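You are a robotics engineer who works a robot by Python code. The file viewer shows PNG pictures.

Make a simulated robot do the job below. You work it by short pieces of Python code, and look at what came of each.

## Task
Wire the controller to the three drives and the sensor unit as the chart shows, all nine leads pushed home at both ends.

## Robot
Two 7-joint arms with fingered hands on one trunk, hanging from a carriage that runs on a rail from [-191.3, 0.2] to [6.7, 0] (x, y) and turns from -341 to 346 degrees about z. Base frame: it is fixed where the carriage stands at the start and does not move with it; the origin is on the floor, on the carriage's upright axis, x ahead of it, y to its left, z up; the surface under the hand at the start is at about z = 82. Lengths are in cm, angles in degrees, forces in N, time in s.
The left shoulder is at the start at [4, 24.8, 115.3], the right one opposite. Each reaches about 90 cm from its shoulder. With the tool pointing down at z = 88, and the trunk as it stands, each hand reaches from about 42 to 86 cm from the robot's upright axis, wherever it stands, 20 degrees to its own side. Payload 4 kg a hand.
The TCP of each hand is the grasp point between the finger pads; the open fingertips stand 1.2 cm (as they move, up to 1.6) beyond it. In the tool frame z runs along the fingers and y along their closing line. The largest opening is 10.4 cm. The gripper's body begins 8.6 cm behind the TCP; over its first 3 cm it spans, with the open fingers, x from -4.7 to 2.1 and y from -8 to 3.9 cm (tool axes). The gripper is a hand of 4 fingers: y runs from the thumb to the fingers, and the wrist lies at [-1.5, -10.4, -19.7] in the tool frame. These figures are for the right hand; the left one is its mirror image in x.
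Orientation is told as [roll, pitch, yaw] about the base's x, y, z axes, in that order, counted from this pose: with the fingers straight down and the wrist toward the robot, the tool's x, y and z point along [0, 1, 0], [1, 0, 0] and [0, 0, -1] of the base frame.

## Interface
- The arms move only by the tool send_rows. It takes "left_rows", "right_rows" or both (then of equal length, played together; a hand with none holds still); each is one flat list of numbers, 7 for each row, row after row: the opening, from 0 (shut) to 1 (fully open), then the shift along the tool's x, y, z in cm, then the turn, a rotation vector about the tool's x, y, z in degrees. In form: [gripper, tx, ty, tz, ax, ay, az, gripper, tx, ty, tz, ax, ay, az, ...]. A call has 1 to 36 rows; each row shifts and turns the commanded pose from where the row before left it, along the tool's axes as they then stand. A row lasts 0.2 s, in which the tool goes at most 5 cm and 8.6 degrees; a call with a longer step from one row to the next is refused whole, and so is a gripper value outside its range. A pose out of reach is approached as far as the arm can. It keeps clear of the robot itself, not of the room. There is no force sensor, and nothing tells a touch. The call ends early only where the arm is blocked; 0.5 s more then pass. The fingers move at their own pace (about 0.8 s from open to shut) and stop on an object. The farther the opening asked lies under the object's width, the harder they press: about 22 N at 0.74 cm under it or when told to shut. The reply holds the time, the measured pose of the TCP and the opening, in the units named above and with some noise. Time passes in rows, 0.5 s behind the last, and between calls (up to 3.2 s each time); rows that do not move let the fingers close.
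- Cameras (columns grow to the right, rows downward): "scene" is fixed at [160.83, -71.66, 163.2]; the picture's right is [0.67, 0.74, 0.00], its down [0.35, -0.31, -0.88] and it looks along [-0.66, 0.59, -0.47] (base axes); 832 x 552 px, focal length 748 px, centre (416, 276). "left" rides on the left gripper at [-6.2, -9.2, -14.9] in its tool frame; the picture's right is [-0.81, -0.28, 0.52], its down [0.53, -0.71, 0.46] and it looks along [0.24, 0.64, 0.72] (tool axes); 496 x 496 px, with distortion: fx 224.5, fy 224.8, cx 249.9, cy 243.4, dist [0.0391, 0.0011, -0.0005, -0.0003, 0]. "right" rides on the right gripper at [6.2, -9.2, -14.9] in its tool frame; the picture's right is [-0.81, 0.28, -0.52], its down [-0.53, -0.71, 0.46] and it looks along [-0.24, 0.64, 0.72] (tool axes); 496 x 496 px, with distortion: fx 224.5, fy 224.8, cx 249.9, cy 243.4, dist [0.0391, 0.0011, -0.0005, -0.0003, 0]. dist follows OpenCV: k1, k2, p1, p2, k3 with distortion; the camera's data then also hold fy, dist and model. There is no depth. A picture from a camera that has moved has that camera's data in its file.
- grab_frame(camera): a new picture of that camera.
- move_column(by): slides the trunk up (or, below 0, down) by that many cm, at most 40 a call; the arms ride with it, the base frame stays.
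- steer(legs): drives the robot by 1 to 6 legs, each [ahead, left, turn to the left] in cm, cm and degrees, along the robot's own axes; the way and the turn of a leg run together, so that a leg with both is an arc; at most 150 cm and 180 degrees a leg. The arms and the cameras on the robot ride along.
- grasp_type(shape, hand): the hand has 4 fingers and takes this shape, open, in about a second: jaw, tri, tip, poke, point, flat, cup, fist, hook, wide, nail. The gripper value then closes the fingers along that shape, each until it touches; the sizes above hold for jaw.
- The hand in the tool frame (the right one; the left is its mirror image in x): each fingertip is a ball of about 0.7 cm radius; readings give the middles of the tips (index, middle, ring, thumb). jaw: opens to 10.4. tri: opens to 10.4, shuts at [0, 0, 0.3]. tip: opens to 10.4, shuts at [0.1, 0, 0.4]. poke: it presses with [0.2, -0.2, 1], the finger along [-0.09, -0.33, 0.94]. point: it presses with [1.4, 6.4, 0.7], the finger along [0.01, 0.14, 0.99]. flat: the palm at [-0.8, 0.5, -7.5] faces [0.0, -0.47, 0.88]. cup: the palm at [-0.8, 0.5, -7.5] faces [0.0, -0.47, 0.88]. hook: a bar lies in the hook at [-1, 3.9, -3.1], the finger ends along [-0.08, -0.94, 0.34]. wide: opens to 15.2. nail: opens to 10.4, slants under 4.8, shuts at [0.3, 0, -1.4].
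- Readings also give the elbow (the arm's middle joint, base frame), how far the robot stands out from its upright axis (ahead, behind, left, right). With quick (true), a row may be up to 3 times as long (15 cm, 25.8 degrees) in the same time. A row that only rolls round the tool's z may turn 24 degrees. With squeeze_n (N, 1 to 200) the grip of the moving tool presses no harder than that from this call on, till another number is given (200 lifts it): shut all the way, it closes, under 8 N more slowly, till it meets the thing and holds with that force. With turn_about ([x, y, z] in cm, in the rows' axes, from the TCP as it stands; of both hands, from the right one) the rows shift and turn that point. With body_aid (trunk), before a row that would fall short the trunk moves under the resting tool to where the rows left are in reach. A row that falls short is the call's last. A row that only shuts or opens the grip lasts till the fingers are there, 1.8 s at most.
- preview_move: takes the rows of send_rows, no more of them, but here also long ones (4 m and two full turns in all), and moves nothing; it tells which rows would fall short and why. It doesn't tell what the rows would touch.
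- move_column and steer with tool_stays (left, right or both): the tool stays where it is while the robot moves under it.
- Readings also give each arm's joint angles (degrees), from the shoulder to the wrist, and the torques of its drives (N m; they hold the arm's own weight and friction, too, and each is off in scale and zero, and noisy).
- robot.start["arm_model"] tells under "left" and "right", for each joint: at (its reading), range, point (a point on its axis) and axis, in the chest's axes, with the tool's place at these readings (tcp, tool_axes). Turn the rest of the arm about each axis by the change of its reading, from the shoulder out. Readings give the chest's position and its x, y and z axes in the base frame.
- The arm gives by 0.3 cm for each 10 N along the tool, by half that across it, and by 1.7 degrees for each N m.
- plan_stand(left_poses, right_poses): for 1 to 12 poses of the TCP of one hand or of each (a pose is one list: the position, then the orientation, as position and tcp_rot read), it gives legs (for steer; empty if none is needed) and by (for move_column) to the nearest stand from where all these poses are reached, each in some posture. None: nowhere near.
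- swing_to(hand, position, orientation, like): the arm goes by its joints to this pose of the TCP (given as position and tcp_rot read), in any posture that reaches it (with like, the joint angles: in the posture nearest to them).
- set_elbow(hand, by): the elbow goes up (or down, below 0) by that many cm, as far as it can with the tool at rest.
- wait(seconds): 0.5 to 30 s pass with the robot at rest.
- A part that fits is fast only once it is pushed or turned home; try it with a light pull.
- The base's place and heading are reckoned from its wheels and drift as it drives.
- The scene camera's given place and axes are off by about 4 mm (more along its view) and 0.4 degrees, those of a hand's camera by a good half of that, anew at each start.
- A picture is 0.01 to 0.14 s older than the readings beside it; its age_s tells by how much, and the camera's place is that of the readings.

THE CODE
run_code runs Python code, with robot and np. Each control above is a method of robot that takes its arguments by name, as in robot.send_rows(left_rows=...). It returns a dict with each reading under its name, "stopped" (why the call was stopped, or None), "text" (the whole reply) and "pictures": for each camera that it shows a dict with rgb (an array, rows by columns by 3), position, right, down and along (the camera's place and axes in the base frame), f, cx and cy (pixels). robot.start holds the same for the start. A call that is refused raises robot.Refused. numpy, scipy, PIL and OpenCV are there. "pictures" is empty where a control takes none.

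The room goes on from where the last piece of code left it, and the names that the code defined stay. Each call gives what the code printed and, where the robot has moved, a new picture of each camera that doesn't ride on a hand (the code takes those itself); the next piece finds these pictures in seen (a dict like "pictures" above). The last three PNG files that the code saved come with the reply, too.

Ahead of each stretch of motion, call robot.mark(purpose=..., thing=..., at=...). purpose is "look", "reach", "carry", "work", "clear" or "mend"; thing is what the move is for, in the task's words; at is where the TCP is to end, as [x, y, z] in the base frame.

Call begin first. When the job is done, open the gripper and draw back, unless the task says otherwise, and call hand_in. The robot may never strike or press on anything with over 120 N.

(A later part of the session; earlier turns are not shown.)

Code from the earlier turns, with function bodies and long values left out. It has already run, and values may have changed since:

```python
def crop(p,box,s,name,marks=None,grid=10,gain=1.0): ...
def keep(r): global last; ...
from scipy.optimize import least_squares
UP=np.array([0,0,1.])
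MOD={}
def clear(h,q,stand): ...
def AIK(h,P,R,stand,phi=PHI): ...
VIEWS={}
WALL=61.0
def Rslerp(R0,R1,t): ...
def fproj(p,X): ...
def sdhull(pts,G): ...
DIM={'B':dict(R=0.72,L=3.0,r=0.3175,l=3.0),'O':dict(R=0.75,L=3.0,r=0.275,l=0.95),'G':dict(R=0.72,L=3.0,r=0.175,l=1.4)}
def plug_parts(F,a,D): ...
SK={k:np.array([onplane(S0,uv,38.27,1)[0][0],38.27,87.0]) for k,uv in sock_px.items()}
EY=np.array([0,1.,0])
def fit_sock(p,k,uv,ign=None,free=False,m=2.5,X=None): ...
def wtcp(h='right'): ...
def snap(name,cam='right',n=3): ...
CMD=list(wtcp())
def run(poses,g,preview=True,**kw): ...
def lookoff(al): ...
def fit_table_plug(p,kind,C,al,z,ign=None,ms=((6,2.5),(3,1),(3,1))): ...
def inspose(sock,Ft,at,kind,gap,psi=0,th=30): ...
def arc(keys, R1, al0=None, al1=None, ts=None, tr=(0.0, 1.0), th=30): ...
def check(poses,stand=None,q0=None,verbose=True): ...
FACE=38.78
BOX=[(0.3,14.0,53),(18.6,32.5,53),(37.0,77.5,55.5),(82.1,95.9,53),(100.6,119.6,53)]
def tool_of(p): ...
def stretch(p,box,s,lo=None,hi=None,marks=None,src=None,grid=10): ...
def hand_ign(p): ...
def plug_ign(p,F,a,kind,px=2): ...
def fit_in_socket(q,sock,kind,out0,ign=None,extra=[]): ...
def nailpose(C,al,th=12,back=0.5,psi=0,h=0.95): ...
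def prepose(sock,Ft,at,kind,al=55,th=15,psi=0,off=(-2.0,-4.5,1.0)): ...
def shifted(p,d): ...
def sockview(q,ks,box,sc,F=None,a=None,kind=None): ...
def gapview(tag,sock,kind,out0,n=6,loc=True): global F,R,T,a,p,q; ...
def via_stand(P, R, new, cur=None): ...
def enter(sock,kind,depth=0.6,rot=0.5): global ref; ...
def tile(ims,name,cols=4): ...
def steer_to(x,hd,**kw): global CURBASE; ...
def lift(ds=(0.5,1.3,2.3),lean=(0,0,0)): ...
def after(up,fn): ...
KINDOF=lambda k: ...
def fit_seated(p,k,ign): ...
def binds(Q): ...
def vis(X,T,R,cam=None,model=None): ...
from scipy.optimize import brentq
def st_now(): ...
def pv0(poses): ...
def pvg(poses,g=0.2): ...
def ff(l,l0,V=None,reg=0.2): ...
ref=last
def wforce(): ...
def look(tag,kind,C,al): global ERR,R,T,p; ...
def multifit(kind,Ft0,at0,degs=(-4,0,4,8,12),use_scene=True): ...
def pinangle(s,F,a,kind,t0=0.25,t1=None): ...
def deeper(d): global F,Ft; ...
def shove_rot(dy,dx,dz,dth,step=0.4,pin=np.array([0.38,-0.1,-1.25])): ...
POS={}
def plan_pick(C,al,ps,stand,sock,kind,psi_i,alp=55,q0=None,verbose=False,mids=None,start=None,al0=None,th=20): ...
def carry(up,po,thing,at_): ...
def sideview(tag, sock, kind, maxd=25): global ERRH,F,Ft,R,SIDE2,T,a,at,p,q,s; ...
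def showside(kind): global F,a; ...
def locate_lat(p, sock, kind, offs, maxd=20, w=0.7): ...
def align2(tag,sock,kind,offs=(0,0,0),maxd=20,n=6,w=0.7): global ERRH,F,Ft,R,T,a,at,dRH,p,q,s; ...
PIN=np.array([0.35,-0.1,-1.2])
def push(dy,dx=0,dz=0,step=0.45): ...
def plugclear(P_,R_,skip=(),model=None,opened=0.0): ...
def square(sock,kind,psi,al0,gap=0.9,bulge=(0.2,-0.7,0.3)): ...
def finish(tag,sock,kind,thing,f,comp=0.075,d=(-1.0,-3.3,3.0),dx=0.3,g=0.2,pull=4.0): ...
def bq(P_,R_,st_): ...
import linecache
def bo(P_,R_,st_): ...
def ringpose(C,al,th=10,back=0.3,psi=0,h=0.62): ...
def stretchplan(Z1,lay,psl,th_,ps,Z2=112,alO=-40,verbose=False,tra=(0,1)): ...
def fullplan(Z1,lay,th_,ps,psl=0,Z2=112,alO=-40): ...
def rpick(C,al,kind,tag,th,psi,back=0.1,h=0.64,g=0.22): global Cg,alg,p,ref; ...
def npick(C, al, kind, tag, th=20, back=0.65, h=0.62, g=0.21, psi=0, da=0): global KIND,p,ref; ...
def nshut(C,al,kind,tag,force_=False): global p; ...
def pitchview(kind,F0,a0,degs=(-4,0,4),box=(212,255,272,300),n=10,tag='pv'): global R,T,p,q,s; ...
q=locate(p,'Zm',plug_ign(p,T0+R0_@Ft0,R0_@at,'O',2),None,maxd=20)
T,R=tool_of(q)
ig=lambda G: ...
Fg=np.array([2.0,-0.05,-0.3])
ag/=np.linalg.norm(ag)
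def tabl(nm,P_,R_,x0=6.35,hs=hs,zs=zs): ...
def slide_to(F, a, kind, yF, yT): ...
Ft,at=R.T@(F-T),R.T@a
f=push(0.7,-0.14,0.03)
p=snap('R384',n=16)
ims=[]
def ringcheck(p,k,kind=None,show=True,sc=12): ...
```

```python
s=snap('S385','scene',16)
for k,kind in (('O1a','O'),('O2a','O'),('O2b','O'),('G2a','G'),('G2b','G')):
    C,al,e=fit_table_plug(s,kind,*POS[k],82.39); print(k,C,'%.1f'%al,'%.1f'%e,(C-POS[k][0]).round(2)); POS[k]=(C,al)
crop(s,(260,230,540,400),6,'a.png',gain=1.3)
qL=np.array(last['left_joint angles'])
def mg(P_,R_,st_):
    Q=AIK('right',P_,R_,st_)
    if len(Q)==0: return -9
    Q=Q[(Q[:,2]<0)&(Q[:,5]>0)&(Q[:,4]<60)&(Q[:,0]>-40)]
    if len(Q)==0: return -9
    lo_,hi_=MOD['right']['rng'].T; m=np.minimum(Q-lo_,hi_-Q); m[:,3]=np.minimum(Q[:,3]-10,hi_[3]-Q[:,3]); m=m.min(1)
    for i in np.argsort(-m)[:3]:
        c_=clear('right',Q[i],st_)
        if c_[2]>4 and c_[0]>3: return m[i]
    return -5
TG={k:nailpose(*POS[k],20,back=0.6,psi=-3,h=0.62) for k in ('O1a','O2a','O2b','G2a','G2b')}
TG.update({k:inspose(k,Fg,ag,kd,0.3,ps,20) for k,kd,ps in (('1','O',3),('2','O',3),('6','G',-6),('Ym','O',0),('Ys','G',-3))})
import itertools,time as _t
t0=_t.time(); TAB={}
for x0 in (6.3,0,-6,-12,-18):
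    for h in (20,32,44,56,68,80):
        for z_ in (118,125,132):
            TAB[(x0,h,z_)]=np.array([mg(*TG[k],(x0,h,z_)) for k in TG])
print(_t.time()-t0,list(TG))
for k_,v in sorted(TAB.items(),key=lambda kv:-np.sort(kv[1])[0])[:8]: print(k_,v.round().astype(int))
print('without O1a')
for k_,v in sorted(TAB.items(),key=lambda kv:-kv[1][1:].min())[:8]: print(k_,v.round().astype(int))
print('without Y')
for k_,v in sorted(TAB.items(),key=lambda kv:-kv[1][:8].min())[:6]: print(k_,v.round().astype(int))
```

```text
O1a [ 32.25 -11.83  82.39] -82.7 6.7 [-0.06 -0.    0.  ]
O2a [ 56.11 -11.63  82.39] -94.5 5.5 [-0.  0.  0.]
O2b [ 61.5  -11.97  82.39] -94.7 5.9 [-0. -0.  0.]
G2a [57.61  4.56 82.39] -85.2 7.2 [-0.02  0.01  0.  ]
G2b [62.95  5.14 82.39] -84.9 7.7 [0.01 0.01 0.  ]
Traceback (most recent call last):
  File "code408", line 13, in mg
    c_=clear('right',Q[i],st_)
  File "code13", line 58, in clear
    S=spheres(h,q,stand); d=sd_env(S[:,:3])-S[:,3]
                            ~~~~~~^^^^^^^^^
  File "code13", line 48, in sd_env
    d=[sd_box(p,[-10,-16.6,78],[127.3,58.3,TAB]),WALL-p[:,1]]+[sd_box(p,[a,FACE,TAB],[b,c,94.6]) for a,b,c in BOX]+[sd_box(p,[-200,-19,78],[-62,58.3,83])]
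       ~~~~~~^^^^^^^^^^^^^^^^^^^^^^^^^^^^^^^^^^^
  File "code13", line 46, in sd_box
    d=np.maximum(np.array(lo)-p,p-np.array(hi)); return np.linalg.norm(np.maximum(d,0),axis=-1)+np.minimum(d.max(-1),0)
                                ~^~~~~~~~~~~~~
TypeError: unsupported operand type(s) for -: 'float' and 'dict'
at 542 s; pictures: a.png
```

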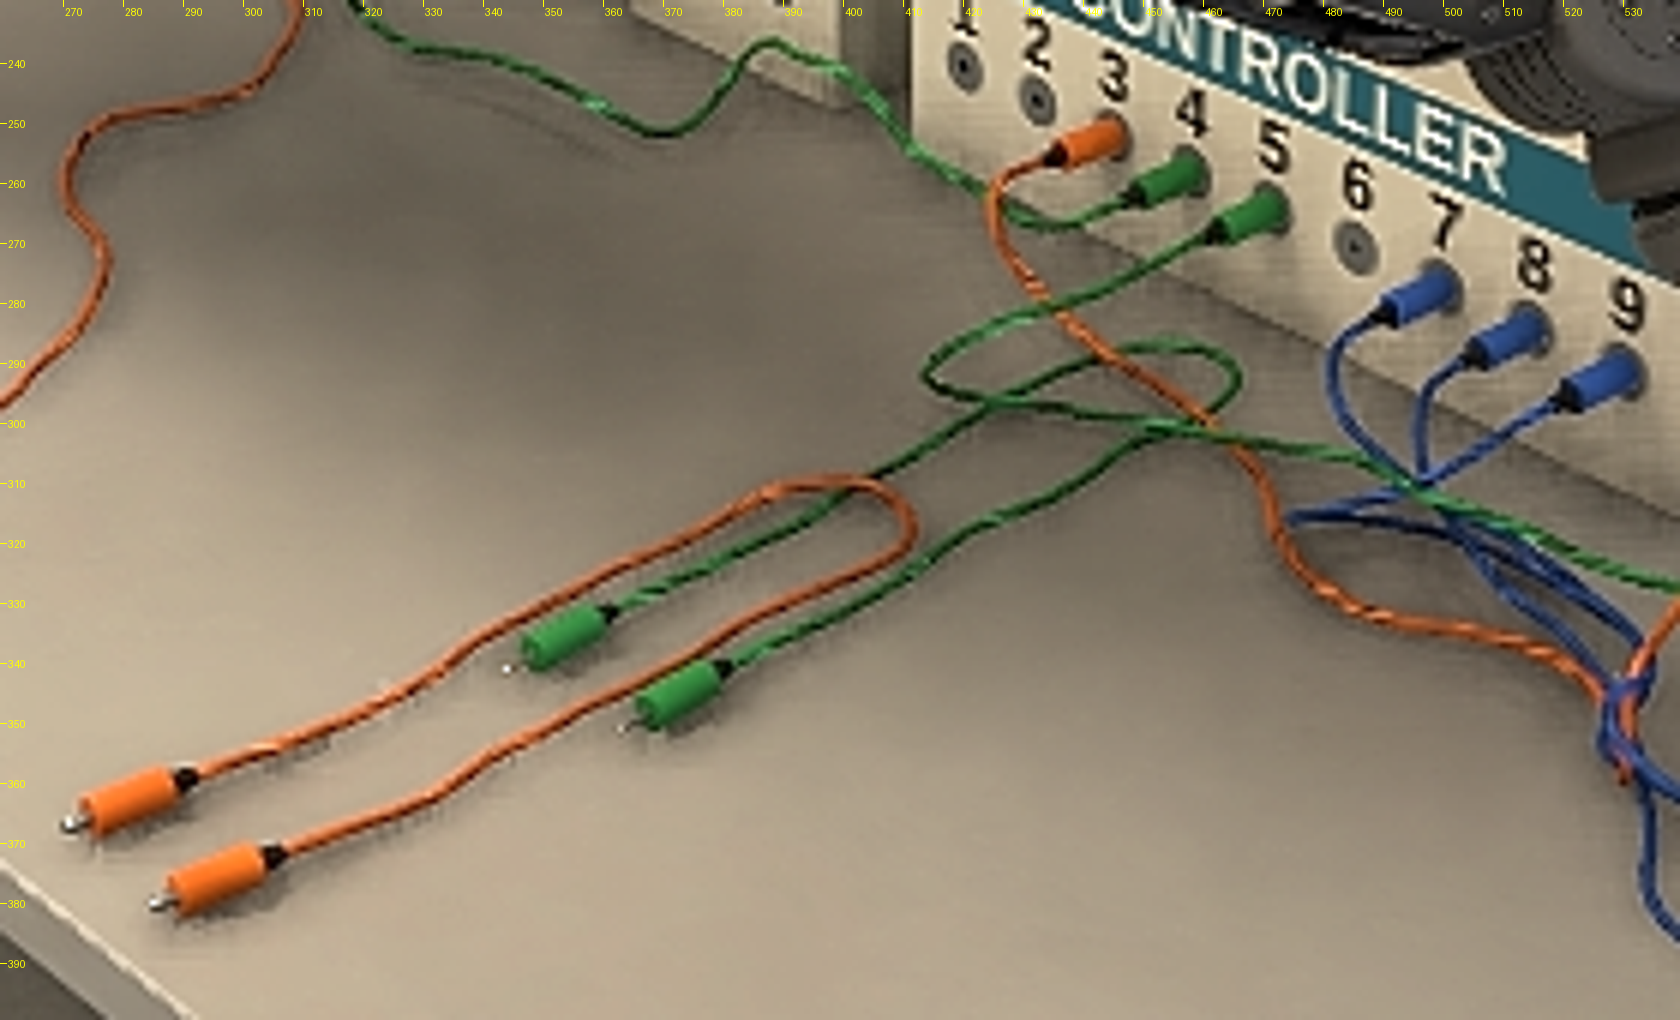

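```python
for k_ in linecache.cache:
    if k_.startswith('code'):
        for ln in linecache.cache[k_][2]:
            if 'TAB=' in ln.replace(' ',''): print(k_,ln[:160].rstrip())
TAB=82.0
print(WALL,FACE,BOX)
t0=_t.time(); SCAN={}
for x0 in (6.3,0,-6,-12,-18):
    for h in (20,32,44,56,68,80):
        for z_ in (118,125,132):
            SCAN[(x0,h,z_)]=np.array([mg(*TG[k],(x0,h,z_)) for k in TG])
print(_t.time()-t0,list(TG))
for k_,v in sorted(SCAN.items(),key=lambda kv:-np.sort(kv[1])[0])[:8]: print(k_,v.round().astype(int))
print('without O1a')
for k_,v in sorted(SCAN.items(),key=lambda kv:-kv[1][1:].min())[:8]: print(k_,v.round().astype(int))
print('without Y')
for k_,v in sorted(SCAN.items(),key=lambda kv:-kv[1][:8].min())[:6]: print(k_,v.round().astype(int))
```

```text
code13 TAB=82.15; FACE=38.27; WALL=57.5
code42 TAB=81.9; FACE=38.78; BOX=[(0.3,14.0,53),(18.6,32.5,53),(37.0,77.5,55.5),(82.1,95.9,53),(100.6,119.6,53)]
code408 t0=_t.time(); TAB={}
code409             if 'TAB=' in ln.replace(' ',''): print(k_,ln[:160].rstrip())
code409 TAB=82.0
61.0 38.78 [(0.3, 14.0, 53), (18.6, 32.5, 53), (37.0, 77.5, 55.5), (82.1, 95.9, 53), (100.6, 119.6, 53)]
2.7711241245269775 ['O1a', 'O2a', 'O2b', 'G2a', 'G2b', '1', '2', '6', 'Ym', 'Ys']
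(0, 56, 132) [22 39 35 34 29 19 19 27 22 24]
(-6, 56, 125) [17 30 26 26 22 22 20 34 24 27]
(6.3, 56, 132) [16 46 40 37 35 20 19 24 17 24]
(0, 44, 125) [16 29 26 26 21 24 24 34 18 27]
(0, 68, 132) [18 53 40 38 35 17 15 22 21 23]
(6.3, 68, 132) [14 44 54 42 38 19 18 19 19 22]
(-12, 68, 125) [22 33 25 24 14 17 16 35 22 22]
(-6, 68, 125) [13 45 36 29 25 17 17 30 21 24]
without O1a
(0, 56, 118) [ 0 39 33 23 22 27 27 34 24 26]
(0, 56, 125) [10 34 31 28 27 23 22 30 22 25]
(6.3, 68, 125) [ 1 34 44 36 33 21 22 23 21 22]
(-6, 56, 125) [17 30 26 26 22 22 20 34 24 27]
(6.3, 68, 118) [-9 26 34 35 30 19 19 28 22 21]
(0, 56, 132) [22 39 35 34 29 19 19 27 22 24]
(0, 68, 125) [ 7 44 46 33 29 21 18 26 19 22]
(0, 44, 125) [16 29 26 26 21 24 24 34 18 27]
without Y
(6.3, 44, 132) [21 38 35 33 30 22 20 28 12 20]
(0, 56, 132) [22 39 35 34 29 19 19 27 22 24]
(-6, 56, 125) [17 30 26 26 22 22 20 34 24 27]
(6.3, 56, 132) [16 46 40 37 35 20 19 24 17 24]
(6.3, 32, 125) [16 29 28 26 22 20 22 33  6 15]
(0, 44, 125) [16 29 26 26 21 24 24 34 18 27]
at 542 s; pictures: none, as the robot has not moved
```

```python
TAB=81.9
st=st_now(); C,al=POS['O1a']; PS=-3
Pk,Rk=nailpose(C,al,20,back=0.6,psi=PS,h=0.62); Pl=Pk+lookoff(al)+UP*2.0; tail=[(Pk+UP*2,Rk),(Pk,Rk)]
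for st1 in ((-1,54.0,130.0),(-3,52.0,129.0),(0,50.0,130.0),(-3,56.0,130.0)):
    P1,R1=via_stand(CMD[0],CMD[1],st,st1)
    po=after([(P1,R1)],lambda:arc([np.array([72,-2,95.]),np.array([48,-8,90.]),Pl],Rk,al0=72,al1=al,tr=(0,0.85),th=20))
    up=[(Pk+UP*d,Rk) for d in (1.3,2.3)]
    Pp,Rp=prepose('2',Fg,ag,'O',al=55,th=20,psi=2,off=(-0.8,-3.8,2.0))
    B=after(up,lambda:arc([Pk+[0,3,6],np.array([39,12,91.]),Pp],Rp,al0=al,al1=55,tr=(0.15,1),th=20))
    Pi,Ri=inspose('2',Fg,ag,'O',0.8,5,20); I=[(Pp+(Pi-Pp)*t,Rslerp(Rp,Ri,t)) for t in (0.25,0.5,0.75,1)]+[(Pi+EY*3,Ri)]
    c,Q=check(po+tail+up+B+I,st1); print(st1,P1,binds(Q[:len(po)+2]),binds(Q[len(po)+2:]),'left arm',np.round(clear('left',qL,st1),1))
    L_=po[1::2]+tail+up+B[1::2]+I; print('   ',len(L_),pvg([via_stand(P_,R_,st1,st) for P_,R_ in L_],0.21))
```

```text
n 51 cost 2408 margin 12 clear arm/hand/trunk [ 6.14 -0.02 16.23] other arm 29.2 end q [  83.   23. -125.   93. -144.   76.  -26.]
(-1, 54.0, 130.0) [91.45  5.26 97.92] j3@18:12 j6@15:18 left arm [ 6.3 21.4 13.2]
    30 every row is in reach
n 51 cost 1957 margin 14 clear arm/hand/trunk [ 6.14 -0.02 16.24] other arm 29.1 end q [  84.   23. -125.   91. -143.   74.  -29.]
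(-3, 52.0, 129.0) [89.57  2.03 96.92] j6@11:14 j3@15:18 left arm [ 6.1 21.7 13.2]
    30 every row is in reach
n 51 cost 1778 margin 13 clear arm/hand/trunk [ 6.14 -0.02 15.3 ] other arm 25.7 end q [  84.   16. -127.   89. -141.   74.  -26.]
(0, 50.0, 130.0) [92.59 -1.21 97.92] j6@11:13 j6@17:18 left arm [ 6.  22.1 13.2]
    30 every row is in reach
n 51 cost 2909 margin 10 clear arm/hand/trunk [ 6.14 -0.03 17.01] other arm 32.2 end q [  85.   26. -127.   93. -143.   74.  -25.]
(-3, 56.0, 130.0) [89.21  8.48 97.92] j6@12:10 j3@25:17 left arm [ 6.5 21.1 13.2]
    30 every row is in reach
at 542 s; pictures: scene
```

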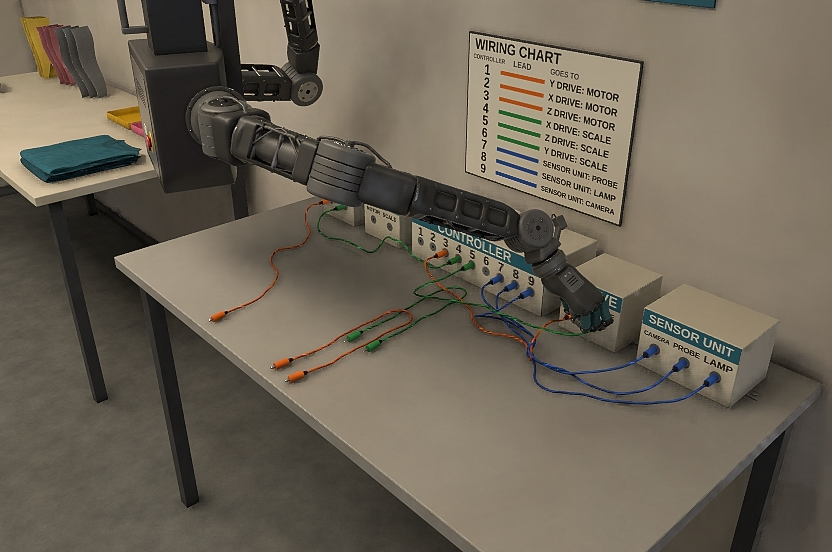

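```python
robot.mark(purpose='reach',thing='free plug of the orange lead from the X drive MOTOR socket',at=[float(v) for v in Pk])
r=keep(robot.move_column(by=float(129.3-st[2]))); CMD[:]=wtcp(); r=steer_to(-2.0,52.0); st=st_now(); print(st)
po=arc([np.array([72,-3,95.]),np.array([48,-8,90.]),Pl],Rk,al0=72,al1=al,tr=(0,0.85),th=20); c,Q=check(po+tail); t_=pvg(po+tail,0.21); print(binds(Q),t_)
if 'every' in t_:
    r=run(po,0.21); print(np.round(clear('right',np.array(last['right_joint angles']),st_now()),1)); C1,al1=look('386','O',C,al)
```

```text
544.9 None [-1.99, -0.54, 52.2] [-2.15, -0.05, 128.85] tcp [90.5   2.16 97.18] q [94.0, 71.5, -119.5, 61.8, -109.7, 40.5, -91.3]
(-2.15, np.float64(52.2225042060736), 128.85)
n 24 cost 1439 margin 14 clear arm/hand/trunk [11.95 -0.02 20.29] other arm 42.6 end q [ 38.  82. -94. 124. -93.  68.  89.]
j6@11:14 every row is in reach
t 550.3 cmd [33.29 -8.33 86.51] err [ 0.05  0.21 -0.07] [ 0.09  0.11 -0.02] w 2.24 q [71.9, 82.3, -118.2, 128.2, -85.3, 72.8, 91.7] chest [-2.18, 0.13, 129.01]
[17.5  5.5 20.6]
ERR [ 0.06  0.14 -0.  ] [ 32.09 -11.95  82.39] al -82.5 rms 6.0 moved [-0.16 -0.13  0.  ]
at 550 s; pictures: scene, a.png
```

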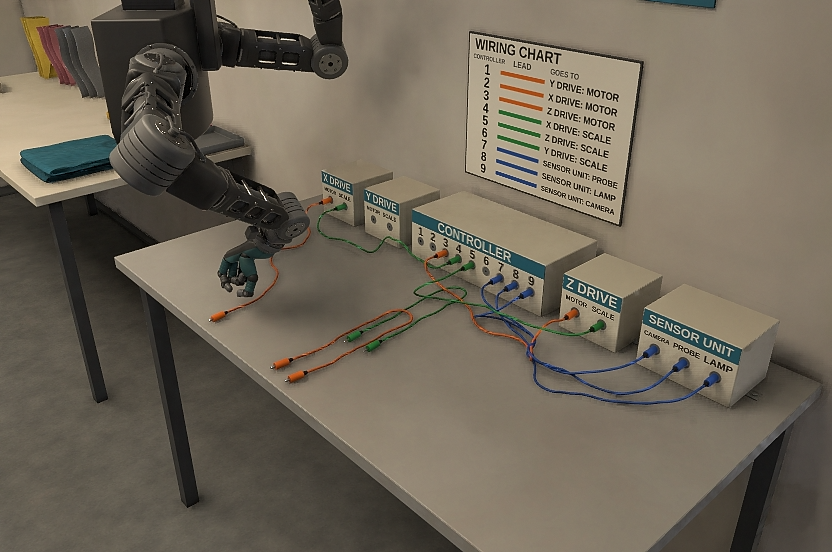

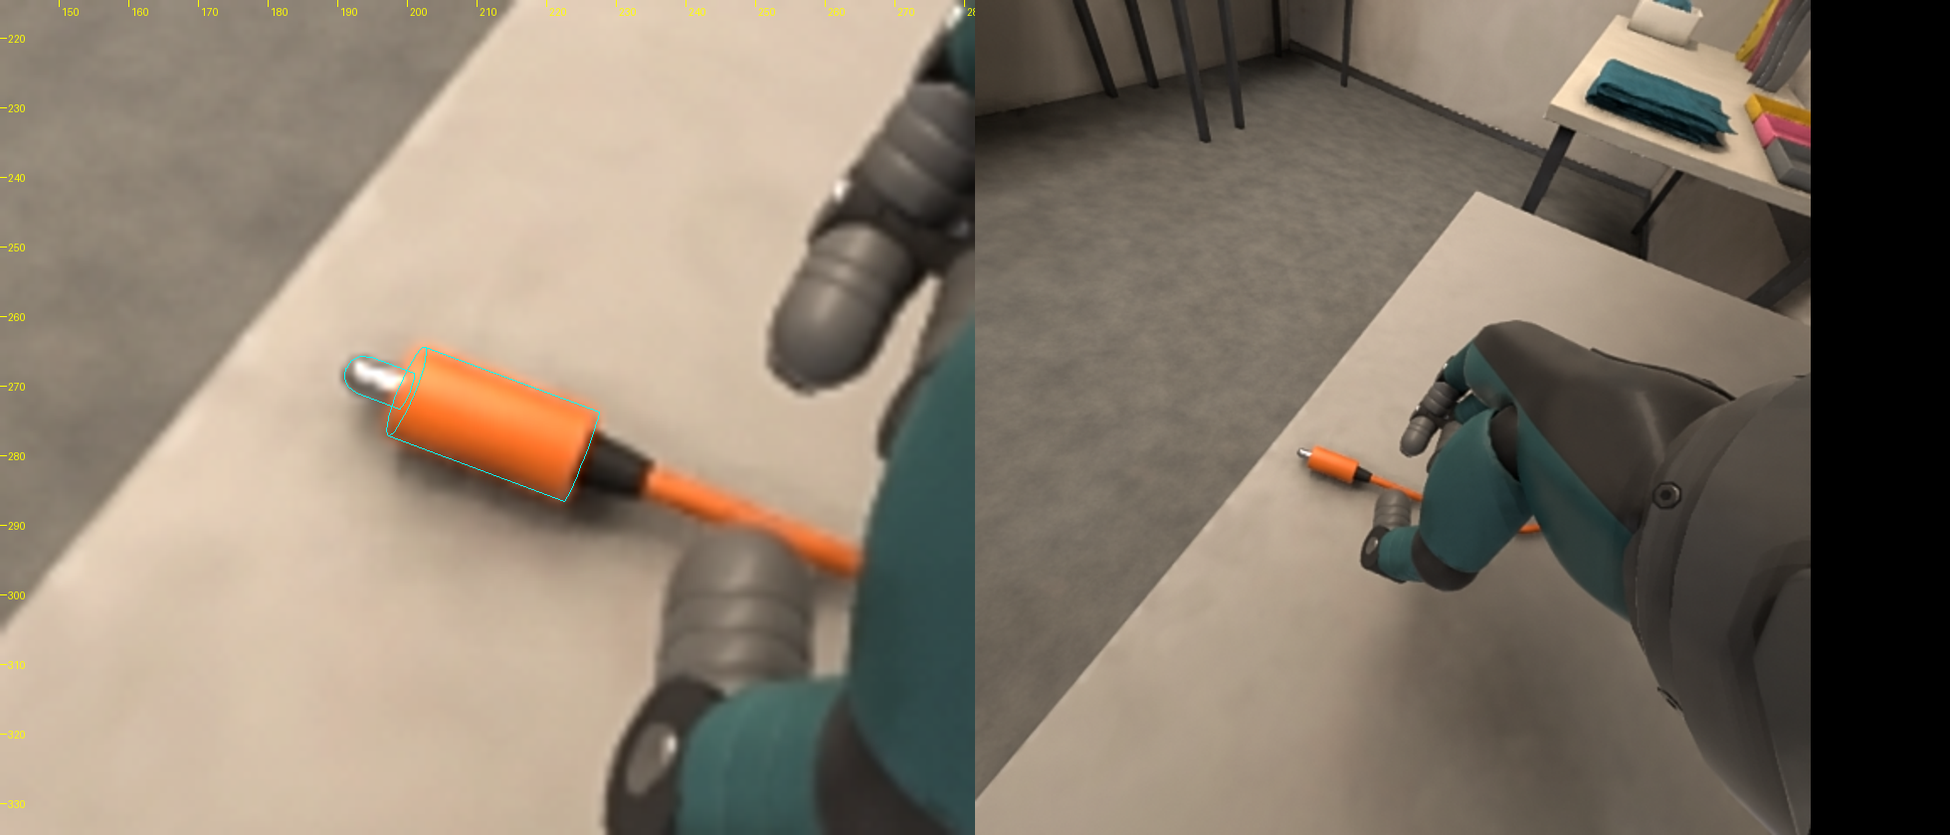

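```python
ok=npick(C1,al1,'O','387',back=0.6,psi=PS,h=0.63); print(ok)
Pk,Rk=CMD[0].copy(),CMD[1].copy(); up=lift(lean=(-0.05,0.4,0))
Pp,Rp=prepose('2',Ft,at,'O',al=55,th=20,psi=2,off=(-0.8,-3.8,2.2))
po=after(up,lambda:arc([Pk+[0,3.5,6],np.array([38.5,12,91.]),Pp],Rp,al0=al1,al1=55,tr=(0.15,1),th=20))
Pi,Ri=inspose('2',Ft,at,'O',0.8,5,20); I=[(Pp+(Pi-Pp)*t,Rslerp(Rp,Ri,t)) for t in (0.25,0.5,0.75,1)]+[(Pi+EY*3.2,Ri)]
c,Q=check(up+po+I); t_=pv0(up+po+I); print(binds(Q),t_,'vis',vis(Pp+Rp@(Ft+at*0.5),Pp,Rp),min(plugclear(*x_) for x_ in po+I[:-1]),'from Xm',max(np.linalg.norm(x_[0]-SK['Xm']) for x_ in up+po),np.linalg.norm(Pk-SK['Xm']))
if ok and 'every' in t_ and carry(up,po,'orange lead from the X drive, plug to controller socket 2',[44.4,37,86]): sideview('388','2','O')
```

```text
t 551.8 cmd [ 31.97 -11.76  80.92] err [-0.08  0.18  0.33] [ 0.25  0.44 -0.12] w 2.3 q [64.7, 80.3, -121.9, 124.5, -90.5, 64.2, 89.5] chest [-2.15, 0.11, 129.03]
on the table F [ 0.22  0.2  12.88] pinch behind the front 1.94 lateral 0.31 above 0.37, plug turned -0.5, rms 4.8
shut 552.9 1.54 [ 0.24  1.29 -1.46] [ 0.27 -1.45 -1.54]
shut 553.5 1.27 [ 0.4   1.08 -1.58] [ 0.23 -1.21 -1.72]
on the table [ 2.02  0.03 -0.57] [ 0.94 -0.02  0.34] 5.6
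True
n 28 cost 806 margin 11 clear arm/hand/trunk [ 5.77  0.01 16.1 ] other arm 28.3 end q [  83.   22. -124.   91. -144.   75.  -26.]
j3@3:11 every row is in reach vis 1.490017630230707 (0.66, '3', 1) from Xm 58.111588596165745 58.17693116057818
t 554.6 cmd [ 31.92 -11.36  83.22] err [0.04 0.14 0.1 ] [ 0.2   0.03 -0.13] w 0.96 q [66.2, 82.9, -120.3, 127.6, -90.4, 67.3, 90.6] chest [-2.18, 0.12, 129.0]
[0.27, 1.12, -1.31] [0.32, -1.31, -1.57]
t 559.0 cmd [42.06 32.85 87.7 ] err [0.03 0.04 0.01] [-0.14  0.23  0.01] w 0.91 q [89.0, 15.4, -125.7, 92.0, -117.1, 90.7, 0.1] chest [-2.29, 0.01, 128.55]
[0.28, 1.17, -1.56] [0.34, -1.29, -1.52]
no socket in view
was [ 2.02  0.03 -0.57] [ 0.94 -0.02  0.34] hand only [ 2.04 -0.12 -0.5 ] [0.94 0.01 0.34]
   -5 [ 1.91  0.09 -0.2 ] [0.91 0.07 0.41] 6.035 [419.  242.3]
   0 [ 1.98  0.05 -0.24] [ 0.95 -0.01  0.32] 5.868 [419.2 241.5]
   5 [ 2.03  0.02 -0.25] [ 0.96 -0.03  0.29] 5.891 [419.4 241.1]
   10 [ 2.04  0.02 -0.27] [ 0.96 -0.03  0.29] 5.829 [419.4 241.1]
T-CMD [0.02 0.16 0.27] took 3
at 559 s; pictures: scene, b.png, a.png
```

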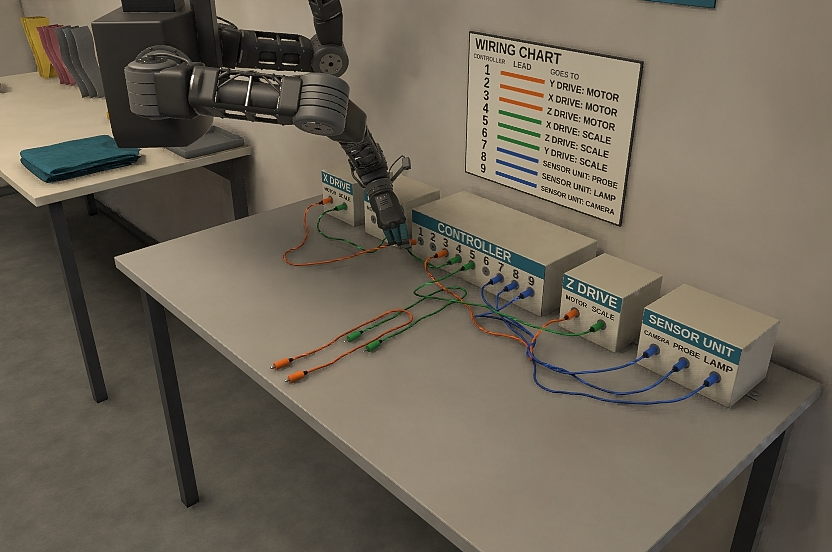

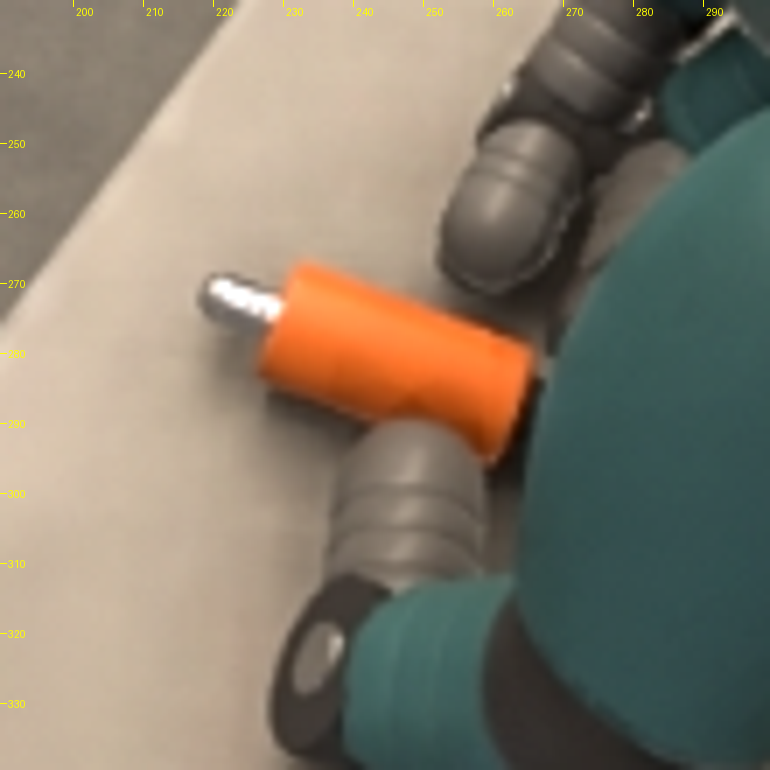

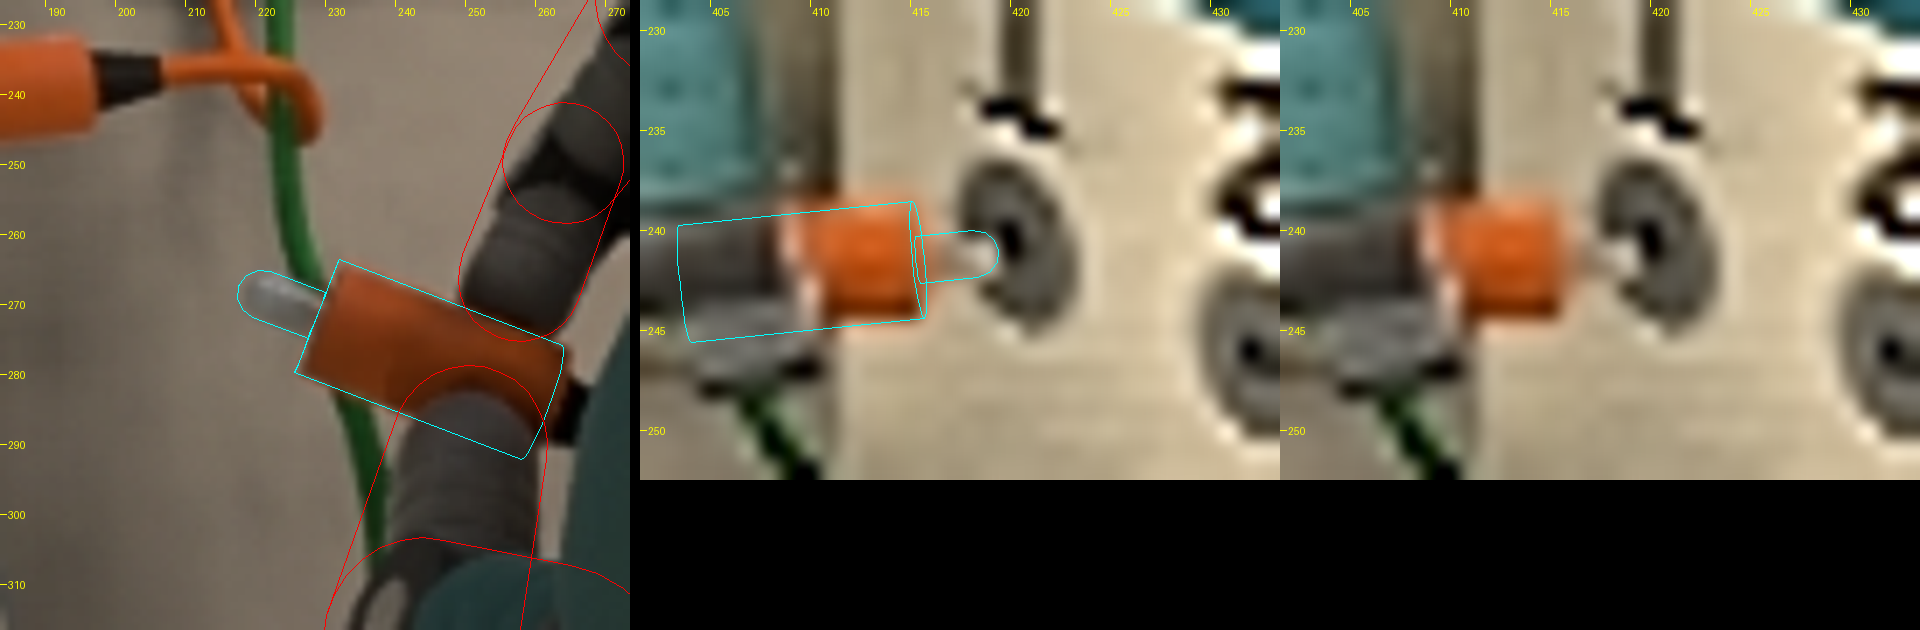

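```python
F,a=slide_to(T+R@SIDE2[1][0],R@SIDE2[1][1],'O',241.6,241.35); Ft,at=R.T@(F-T),R.T@a; print(Ft,at)
SV=dict(q=q,s=s,Ft=Ft.copy(),at=at.copy(),rows=(241.6,241.35))
def depthfix(kind,located_side=False):
    # the offset that the sockets give for the reading now is taken to hold for the side view too
    global F,Ft
    dT=T-tool_of(p)[0]; q1=shifted(SV['q'],dT); T1,R1=tool_of(q1); X=T1+R1@(SV['Ft']+SV['at']*DIM[kind]['l']*0.5); v=X-q1['position']; v/=np.linalg.norm(v)
    t=brentq(lambda t:fproj(SV['s'],X+v*t)[0][1]-np.mean(SV['rows']),-2,2); print('offset',dT,'depth change %.2f'%t); return t
r=square('2','O',5,55)
if r is not None: d=align2('389','2','O',w=0); t=depthfix('O')
```

```text
pin length 0.9490111144203581
[ 1.98  0.03 -0.27] [ 0.95 -0.    0.32]
n 6 cost 143 margin 18 clear arm/hand/trunk [ 6.91  3.47 16.27] other arm 29.2 end q [  86.   26. -127.   99. -146.   76.  -24.]
tip before the face [3.4, 3.0, 2.6, 1.9, 1.3, 0.9] fingers to seated plugs [4.43, 3.33, 2.35, 1.46, 1.01, 0.84]
t 560.7 cmd [44.43 35.02 85.56] err [ 0.05 -0.    0.07] [ 0.3  -0.05 -0.14] w 0.78 q [89.9, 22.1, -133.2, 98.0, -142.4, 73.1, -19.0] chest [-2.18, -0.03, 129.12]
[0.29, 1.12, -1.26] [0.19, -1.28, -1.51]
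located on ['1', '2', '3*', '4*', '5*', '6'] dropped [] shift [ 0.02  0.01  0.01  0.01  0.03 -0.01] sd [0.03 0.01 0.04] res [0.13 0.16 0.71 0.42 0.36 0.1 ]
along the sight: reading minus located -0.01
was [ 1.98  0.03 -0.27] [ 0.95 -0.    0.32]
now [ 1.98 -0.1  -0.27] [ 0.95 -0.05  0.32] 4.6 T-CMD [-0.02  0.15  0.2 ]
tip-socket [-0.2  -0.93 -0.07] yaw 2.2 pitch 0.2
offset [0.02 0.01 0.01] depth change 0.00
at 561 s; pictures: scene, a.png
```

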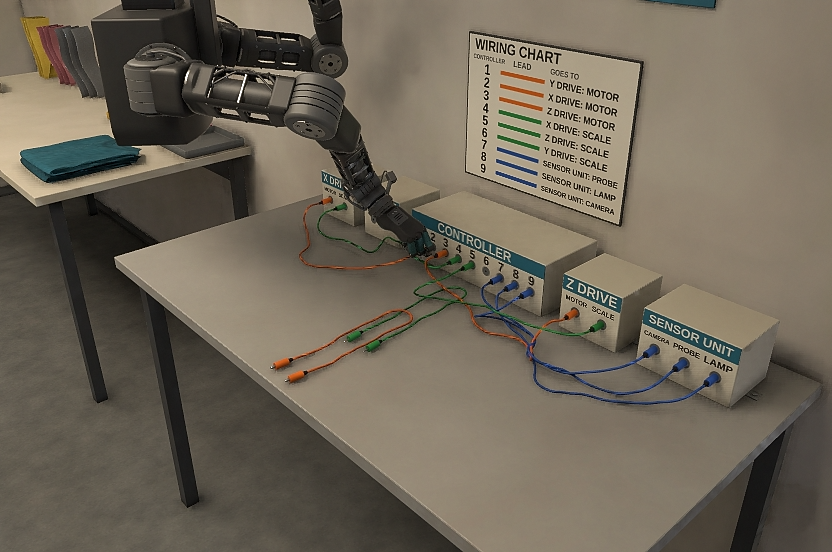

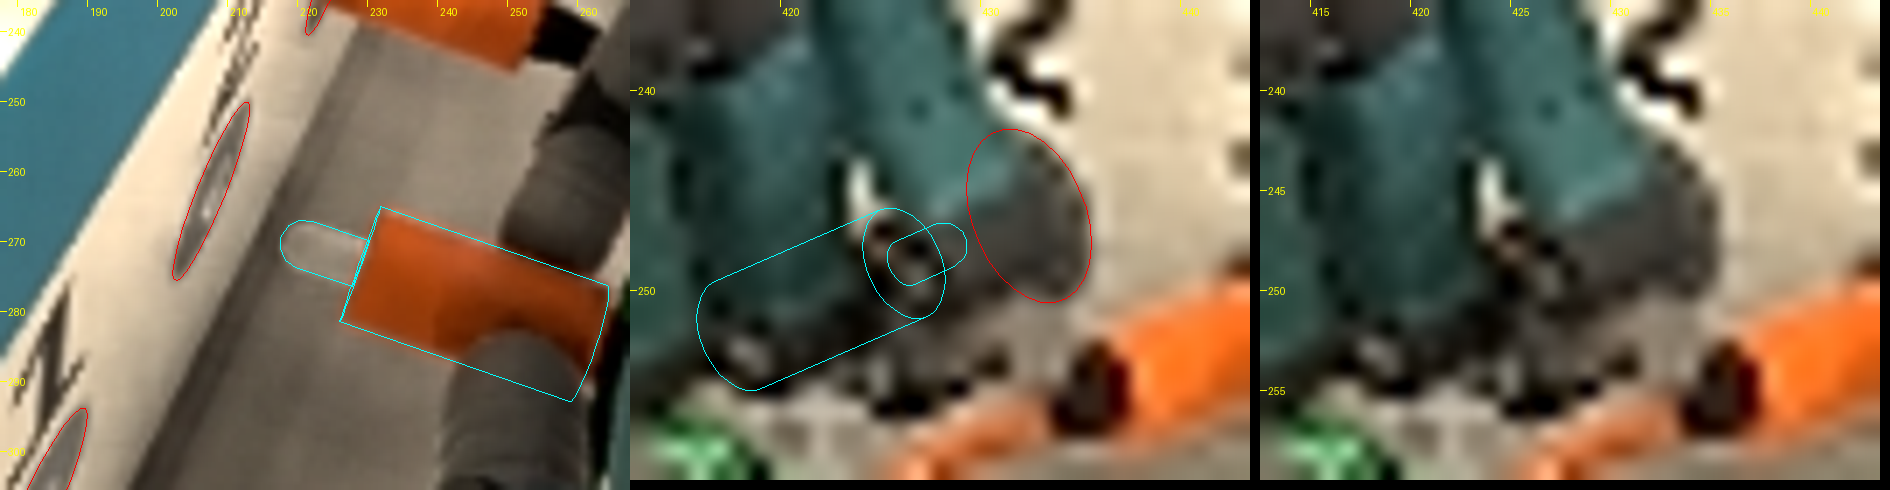

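```python
robot.mark(purpose='work',thing='orange lead from the X drive, push the plug into controller socket 2',at=[44.6,36.9,85.6])
f=enter('2','O',depth=0.45,rot=0.6); f=ff(last,ref,PIN,0.1)[0]; print(f)
x=gapview('390','2','O',0.7)
```

```text
t 562.0 cmd [44.56 36.39 85.64] err [ 0.05 -0.15  0.06] [-0.1   0.26  0.06] w 0.8 q [89.3, 20.5, -131.9, 94.9, -140.0, 72.8, -20.6] chest [-2.17, -0.08, 129.12]
F [-0.61 -5.21  2.26] [[0.29, 1.18, -1.39], [-0.88, -0.18, -5.84], [-2.51, -0.37, -6.56], [0.18, -1.19, -1.55]]
[-0.41 -5.23  2.14]
located on ['1', '2', '5*'] dropped [] shift [-0.   -0.02  0.03  0.    0.01  0.09] sd [0.03 0.01 0.04] res [0.05 0.03 0.22]
camera before the face 1.13 T-CMD [-0.06  0.02  0.13] out, yaw, pitch [0.71 0.27 0.59]
at 562 s; pictures: scene, a.png
```

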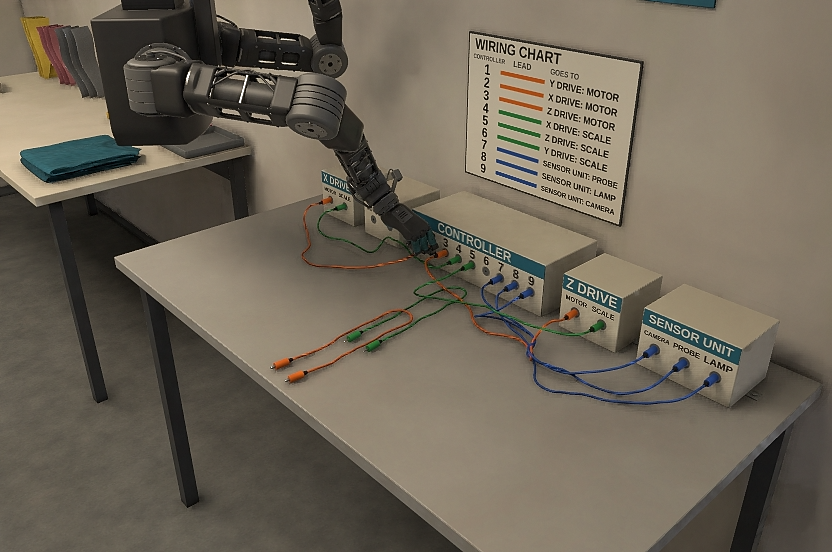

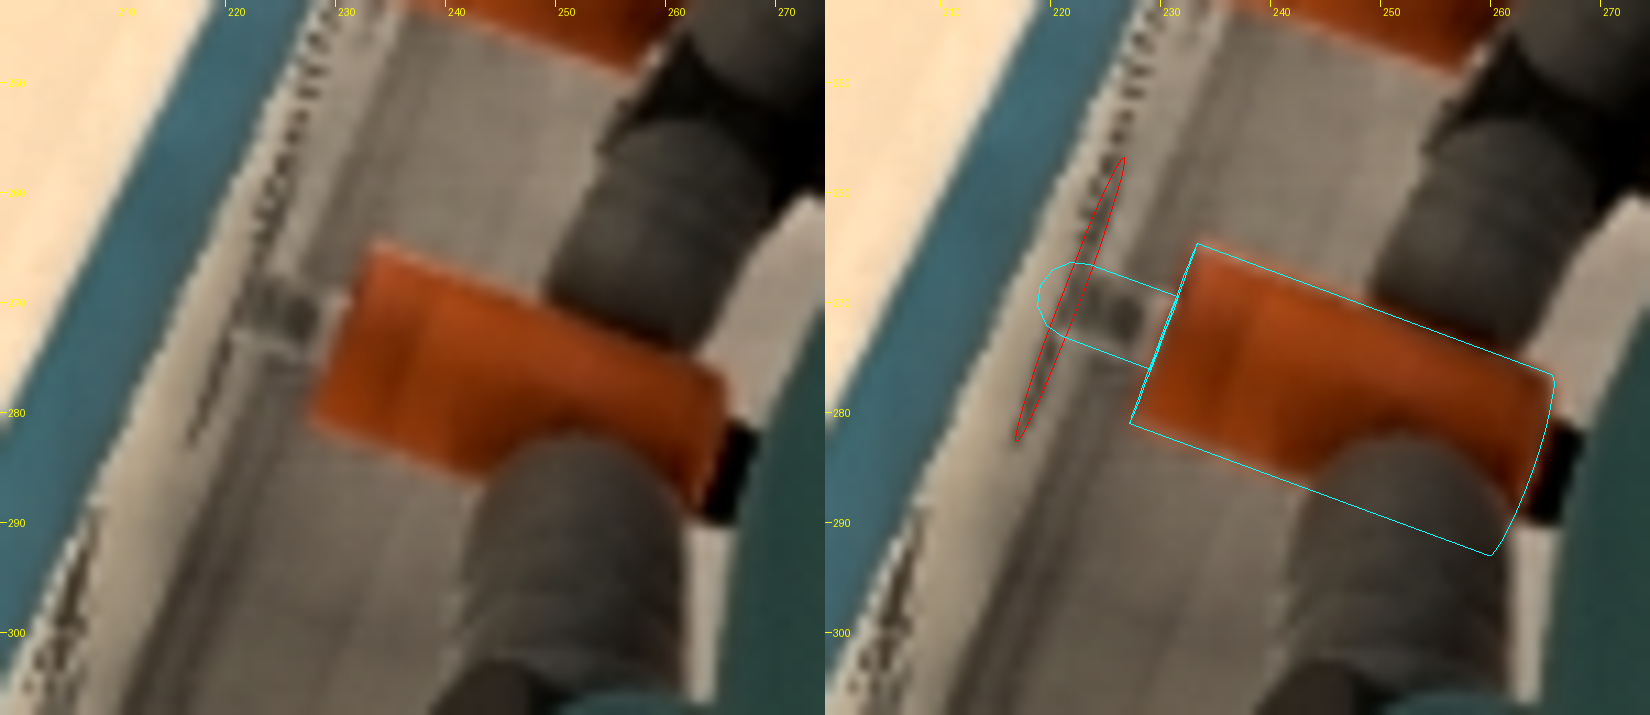

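```python
f=push(1.55,-0.15,0.12,step=0.4); x=gapview('391','2','O',0.05)
```

```text
t 563.2 cmd [44.41 37.94 85.76] err [ 0.2  -0.6  -0.12] [-0.4   0.27 -0.16] w 0.79 q [88.8, 19.1, -131.2, 92.4, -138.9, 72.5, -21.7] chest [-2.25, -0.22, 129.1]
   F [  0.1 -16.    2.9] tips [0.29, 1.18, -1.39] [-0.05, -1.13, -1.63]
camera before the face 0.21 T-CMD [ 0.12 -0.73 -0.11] out, yaw, pitch [ 0.12 -0.83 -1.02]
at 563 s; pictures: scene, a.png
```

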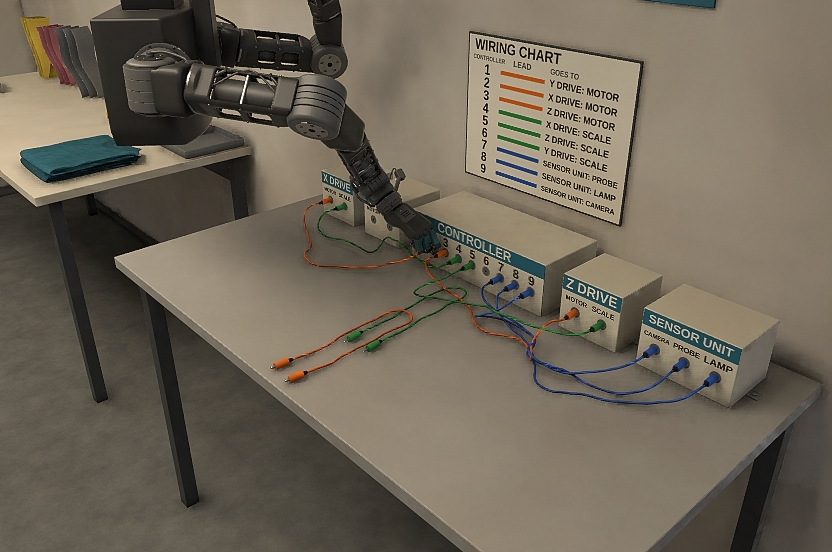

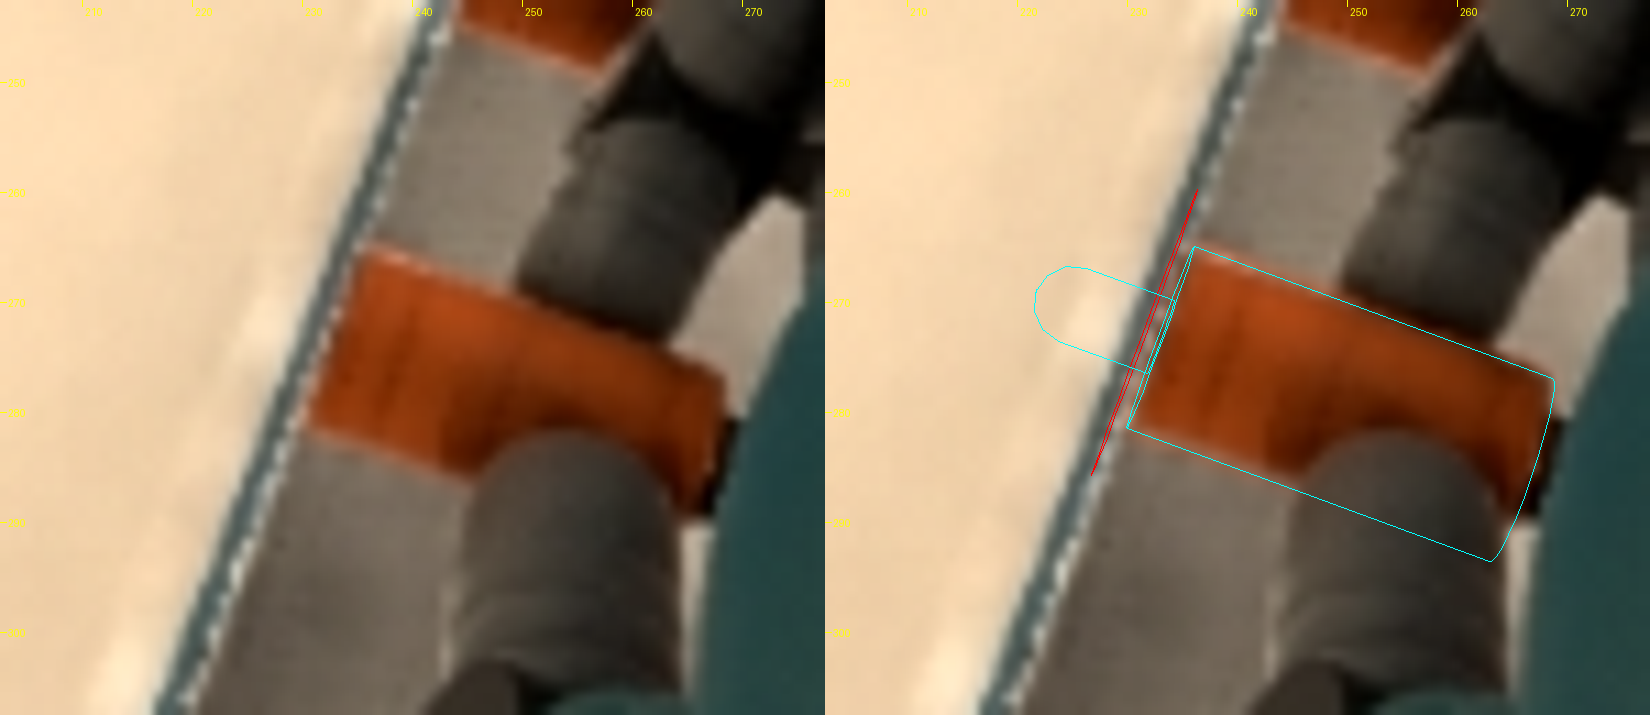

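```python
f=push(0.18,-0.02,0.02)
finish('392','2','O','orange lead from the X drive, plug in controller socket 2',f,comp=0.062,d=(-0.3,-3.2,3.3),dx=0.17)
tile([ringcheck(p,'2'),ringcheck(p,'3')],'b.png',2)
```

```text
t 563.6 cmd [44.39 38.12 85.78] err [ 0.22 -0.75 -0.16] [-0.5   0.27 -0.37] w 0.8 q [88.8, 18.9, -131.1, 92.2, -138.7, 72.5, -21.7] chest [-2.25, -0.26, 129.1]
   F [  0.4 -19.2   3.7] tips [0.29, 1.18, -1.39] [-0.05, -1.13, -1.63]
t 564.7 cmd [44.56 36.68 85.78] err [-0.07  0.25  0.14] [0.1  0.25 0.28] w 0.7 q [89.2, 20.0, -131.5, 94.0, -139.7, 72.7, -21.2] chest [-2.17, 0.09, 129.0]
   F [-0.1  2.1 -1.8] tips [0.27, 1.07, -1.28] [0.34, -1.03, -1.52]
t 566.5 cmd [44.26 33.48 89.08] err [0.02 0.17 0.17] [-0.    0.26 -0.03] w 2.14 q [94.3, 25.8, -132.1, 104.8, -140.1, 76.2, -20.0] chest [-2.16, 0.06, 129.01]
located on ['1', '4*', '5*', '6'] dropped ['3*'] shift [-0.    0.   -0.04 -0.    0.    0.06] sd [0.02 0.02 0.05] res [0.02 0.29 0.49 0.33]
camera before the face 3.86 T-CMD [0.1  0.27 0.24] out, yaw, pitch [0.16 1.7  0.9 ]
['7', '4', 'Xs', '8', 'Xm', 'lamp', 'probe', 'cam', '9', '3', 'Zm', '5', 'Zs']
2 ring rms 4.4 out 0.172 yaw 1.8 pitch 0.8 px/cm 11.1
3 ring rms 4.7 out 0.214 yaw -3.7 pitch 4.2 px/cm 9.6
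at 567 s; pictures: scene, a.png, b.png
```

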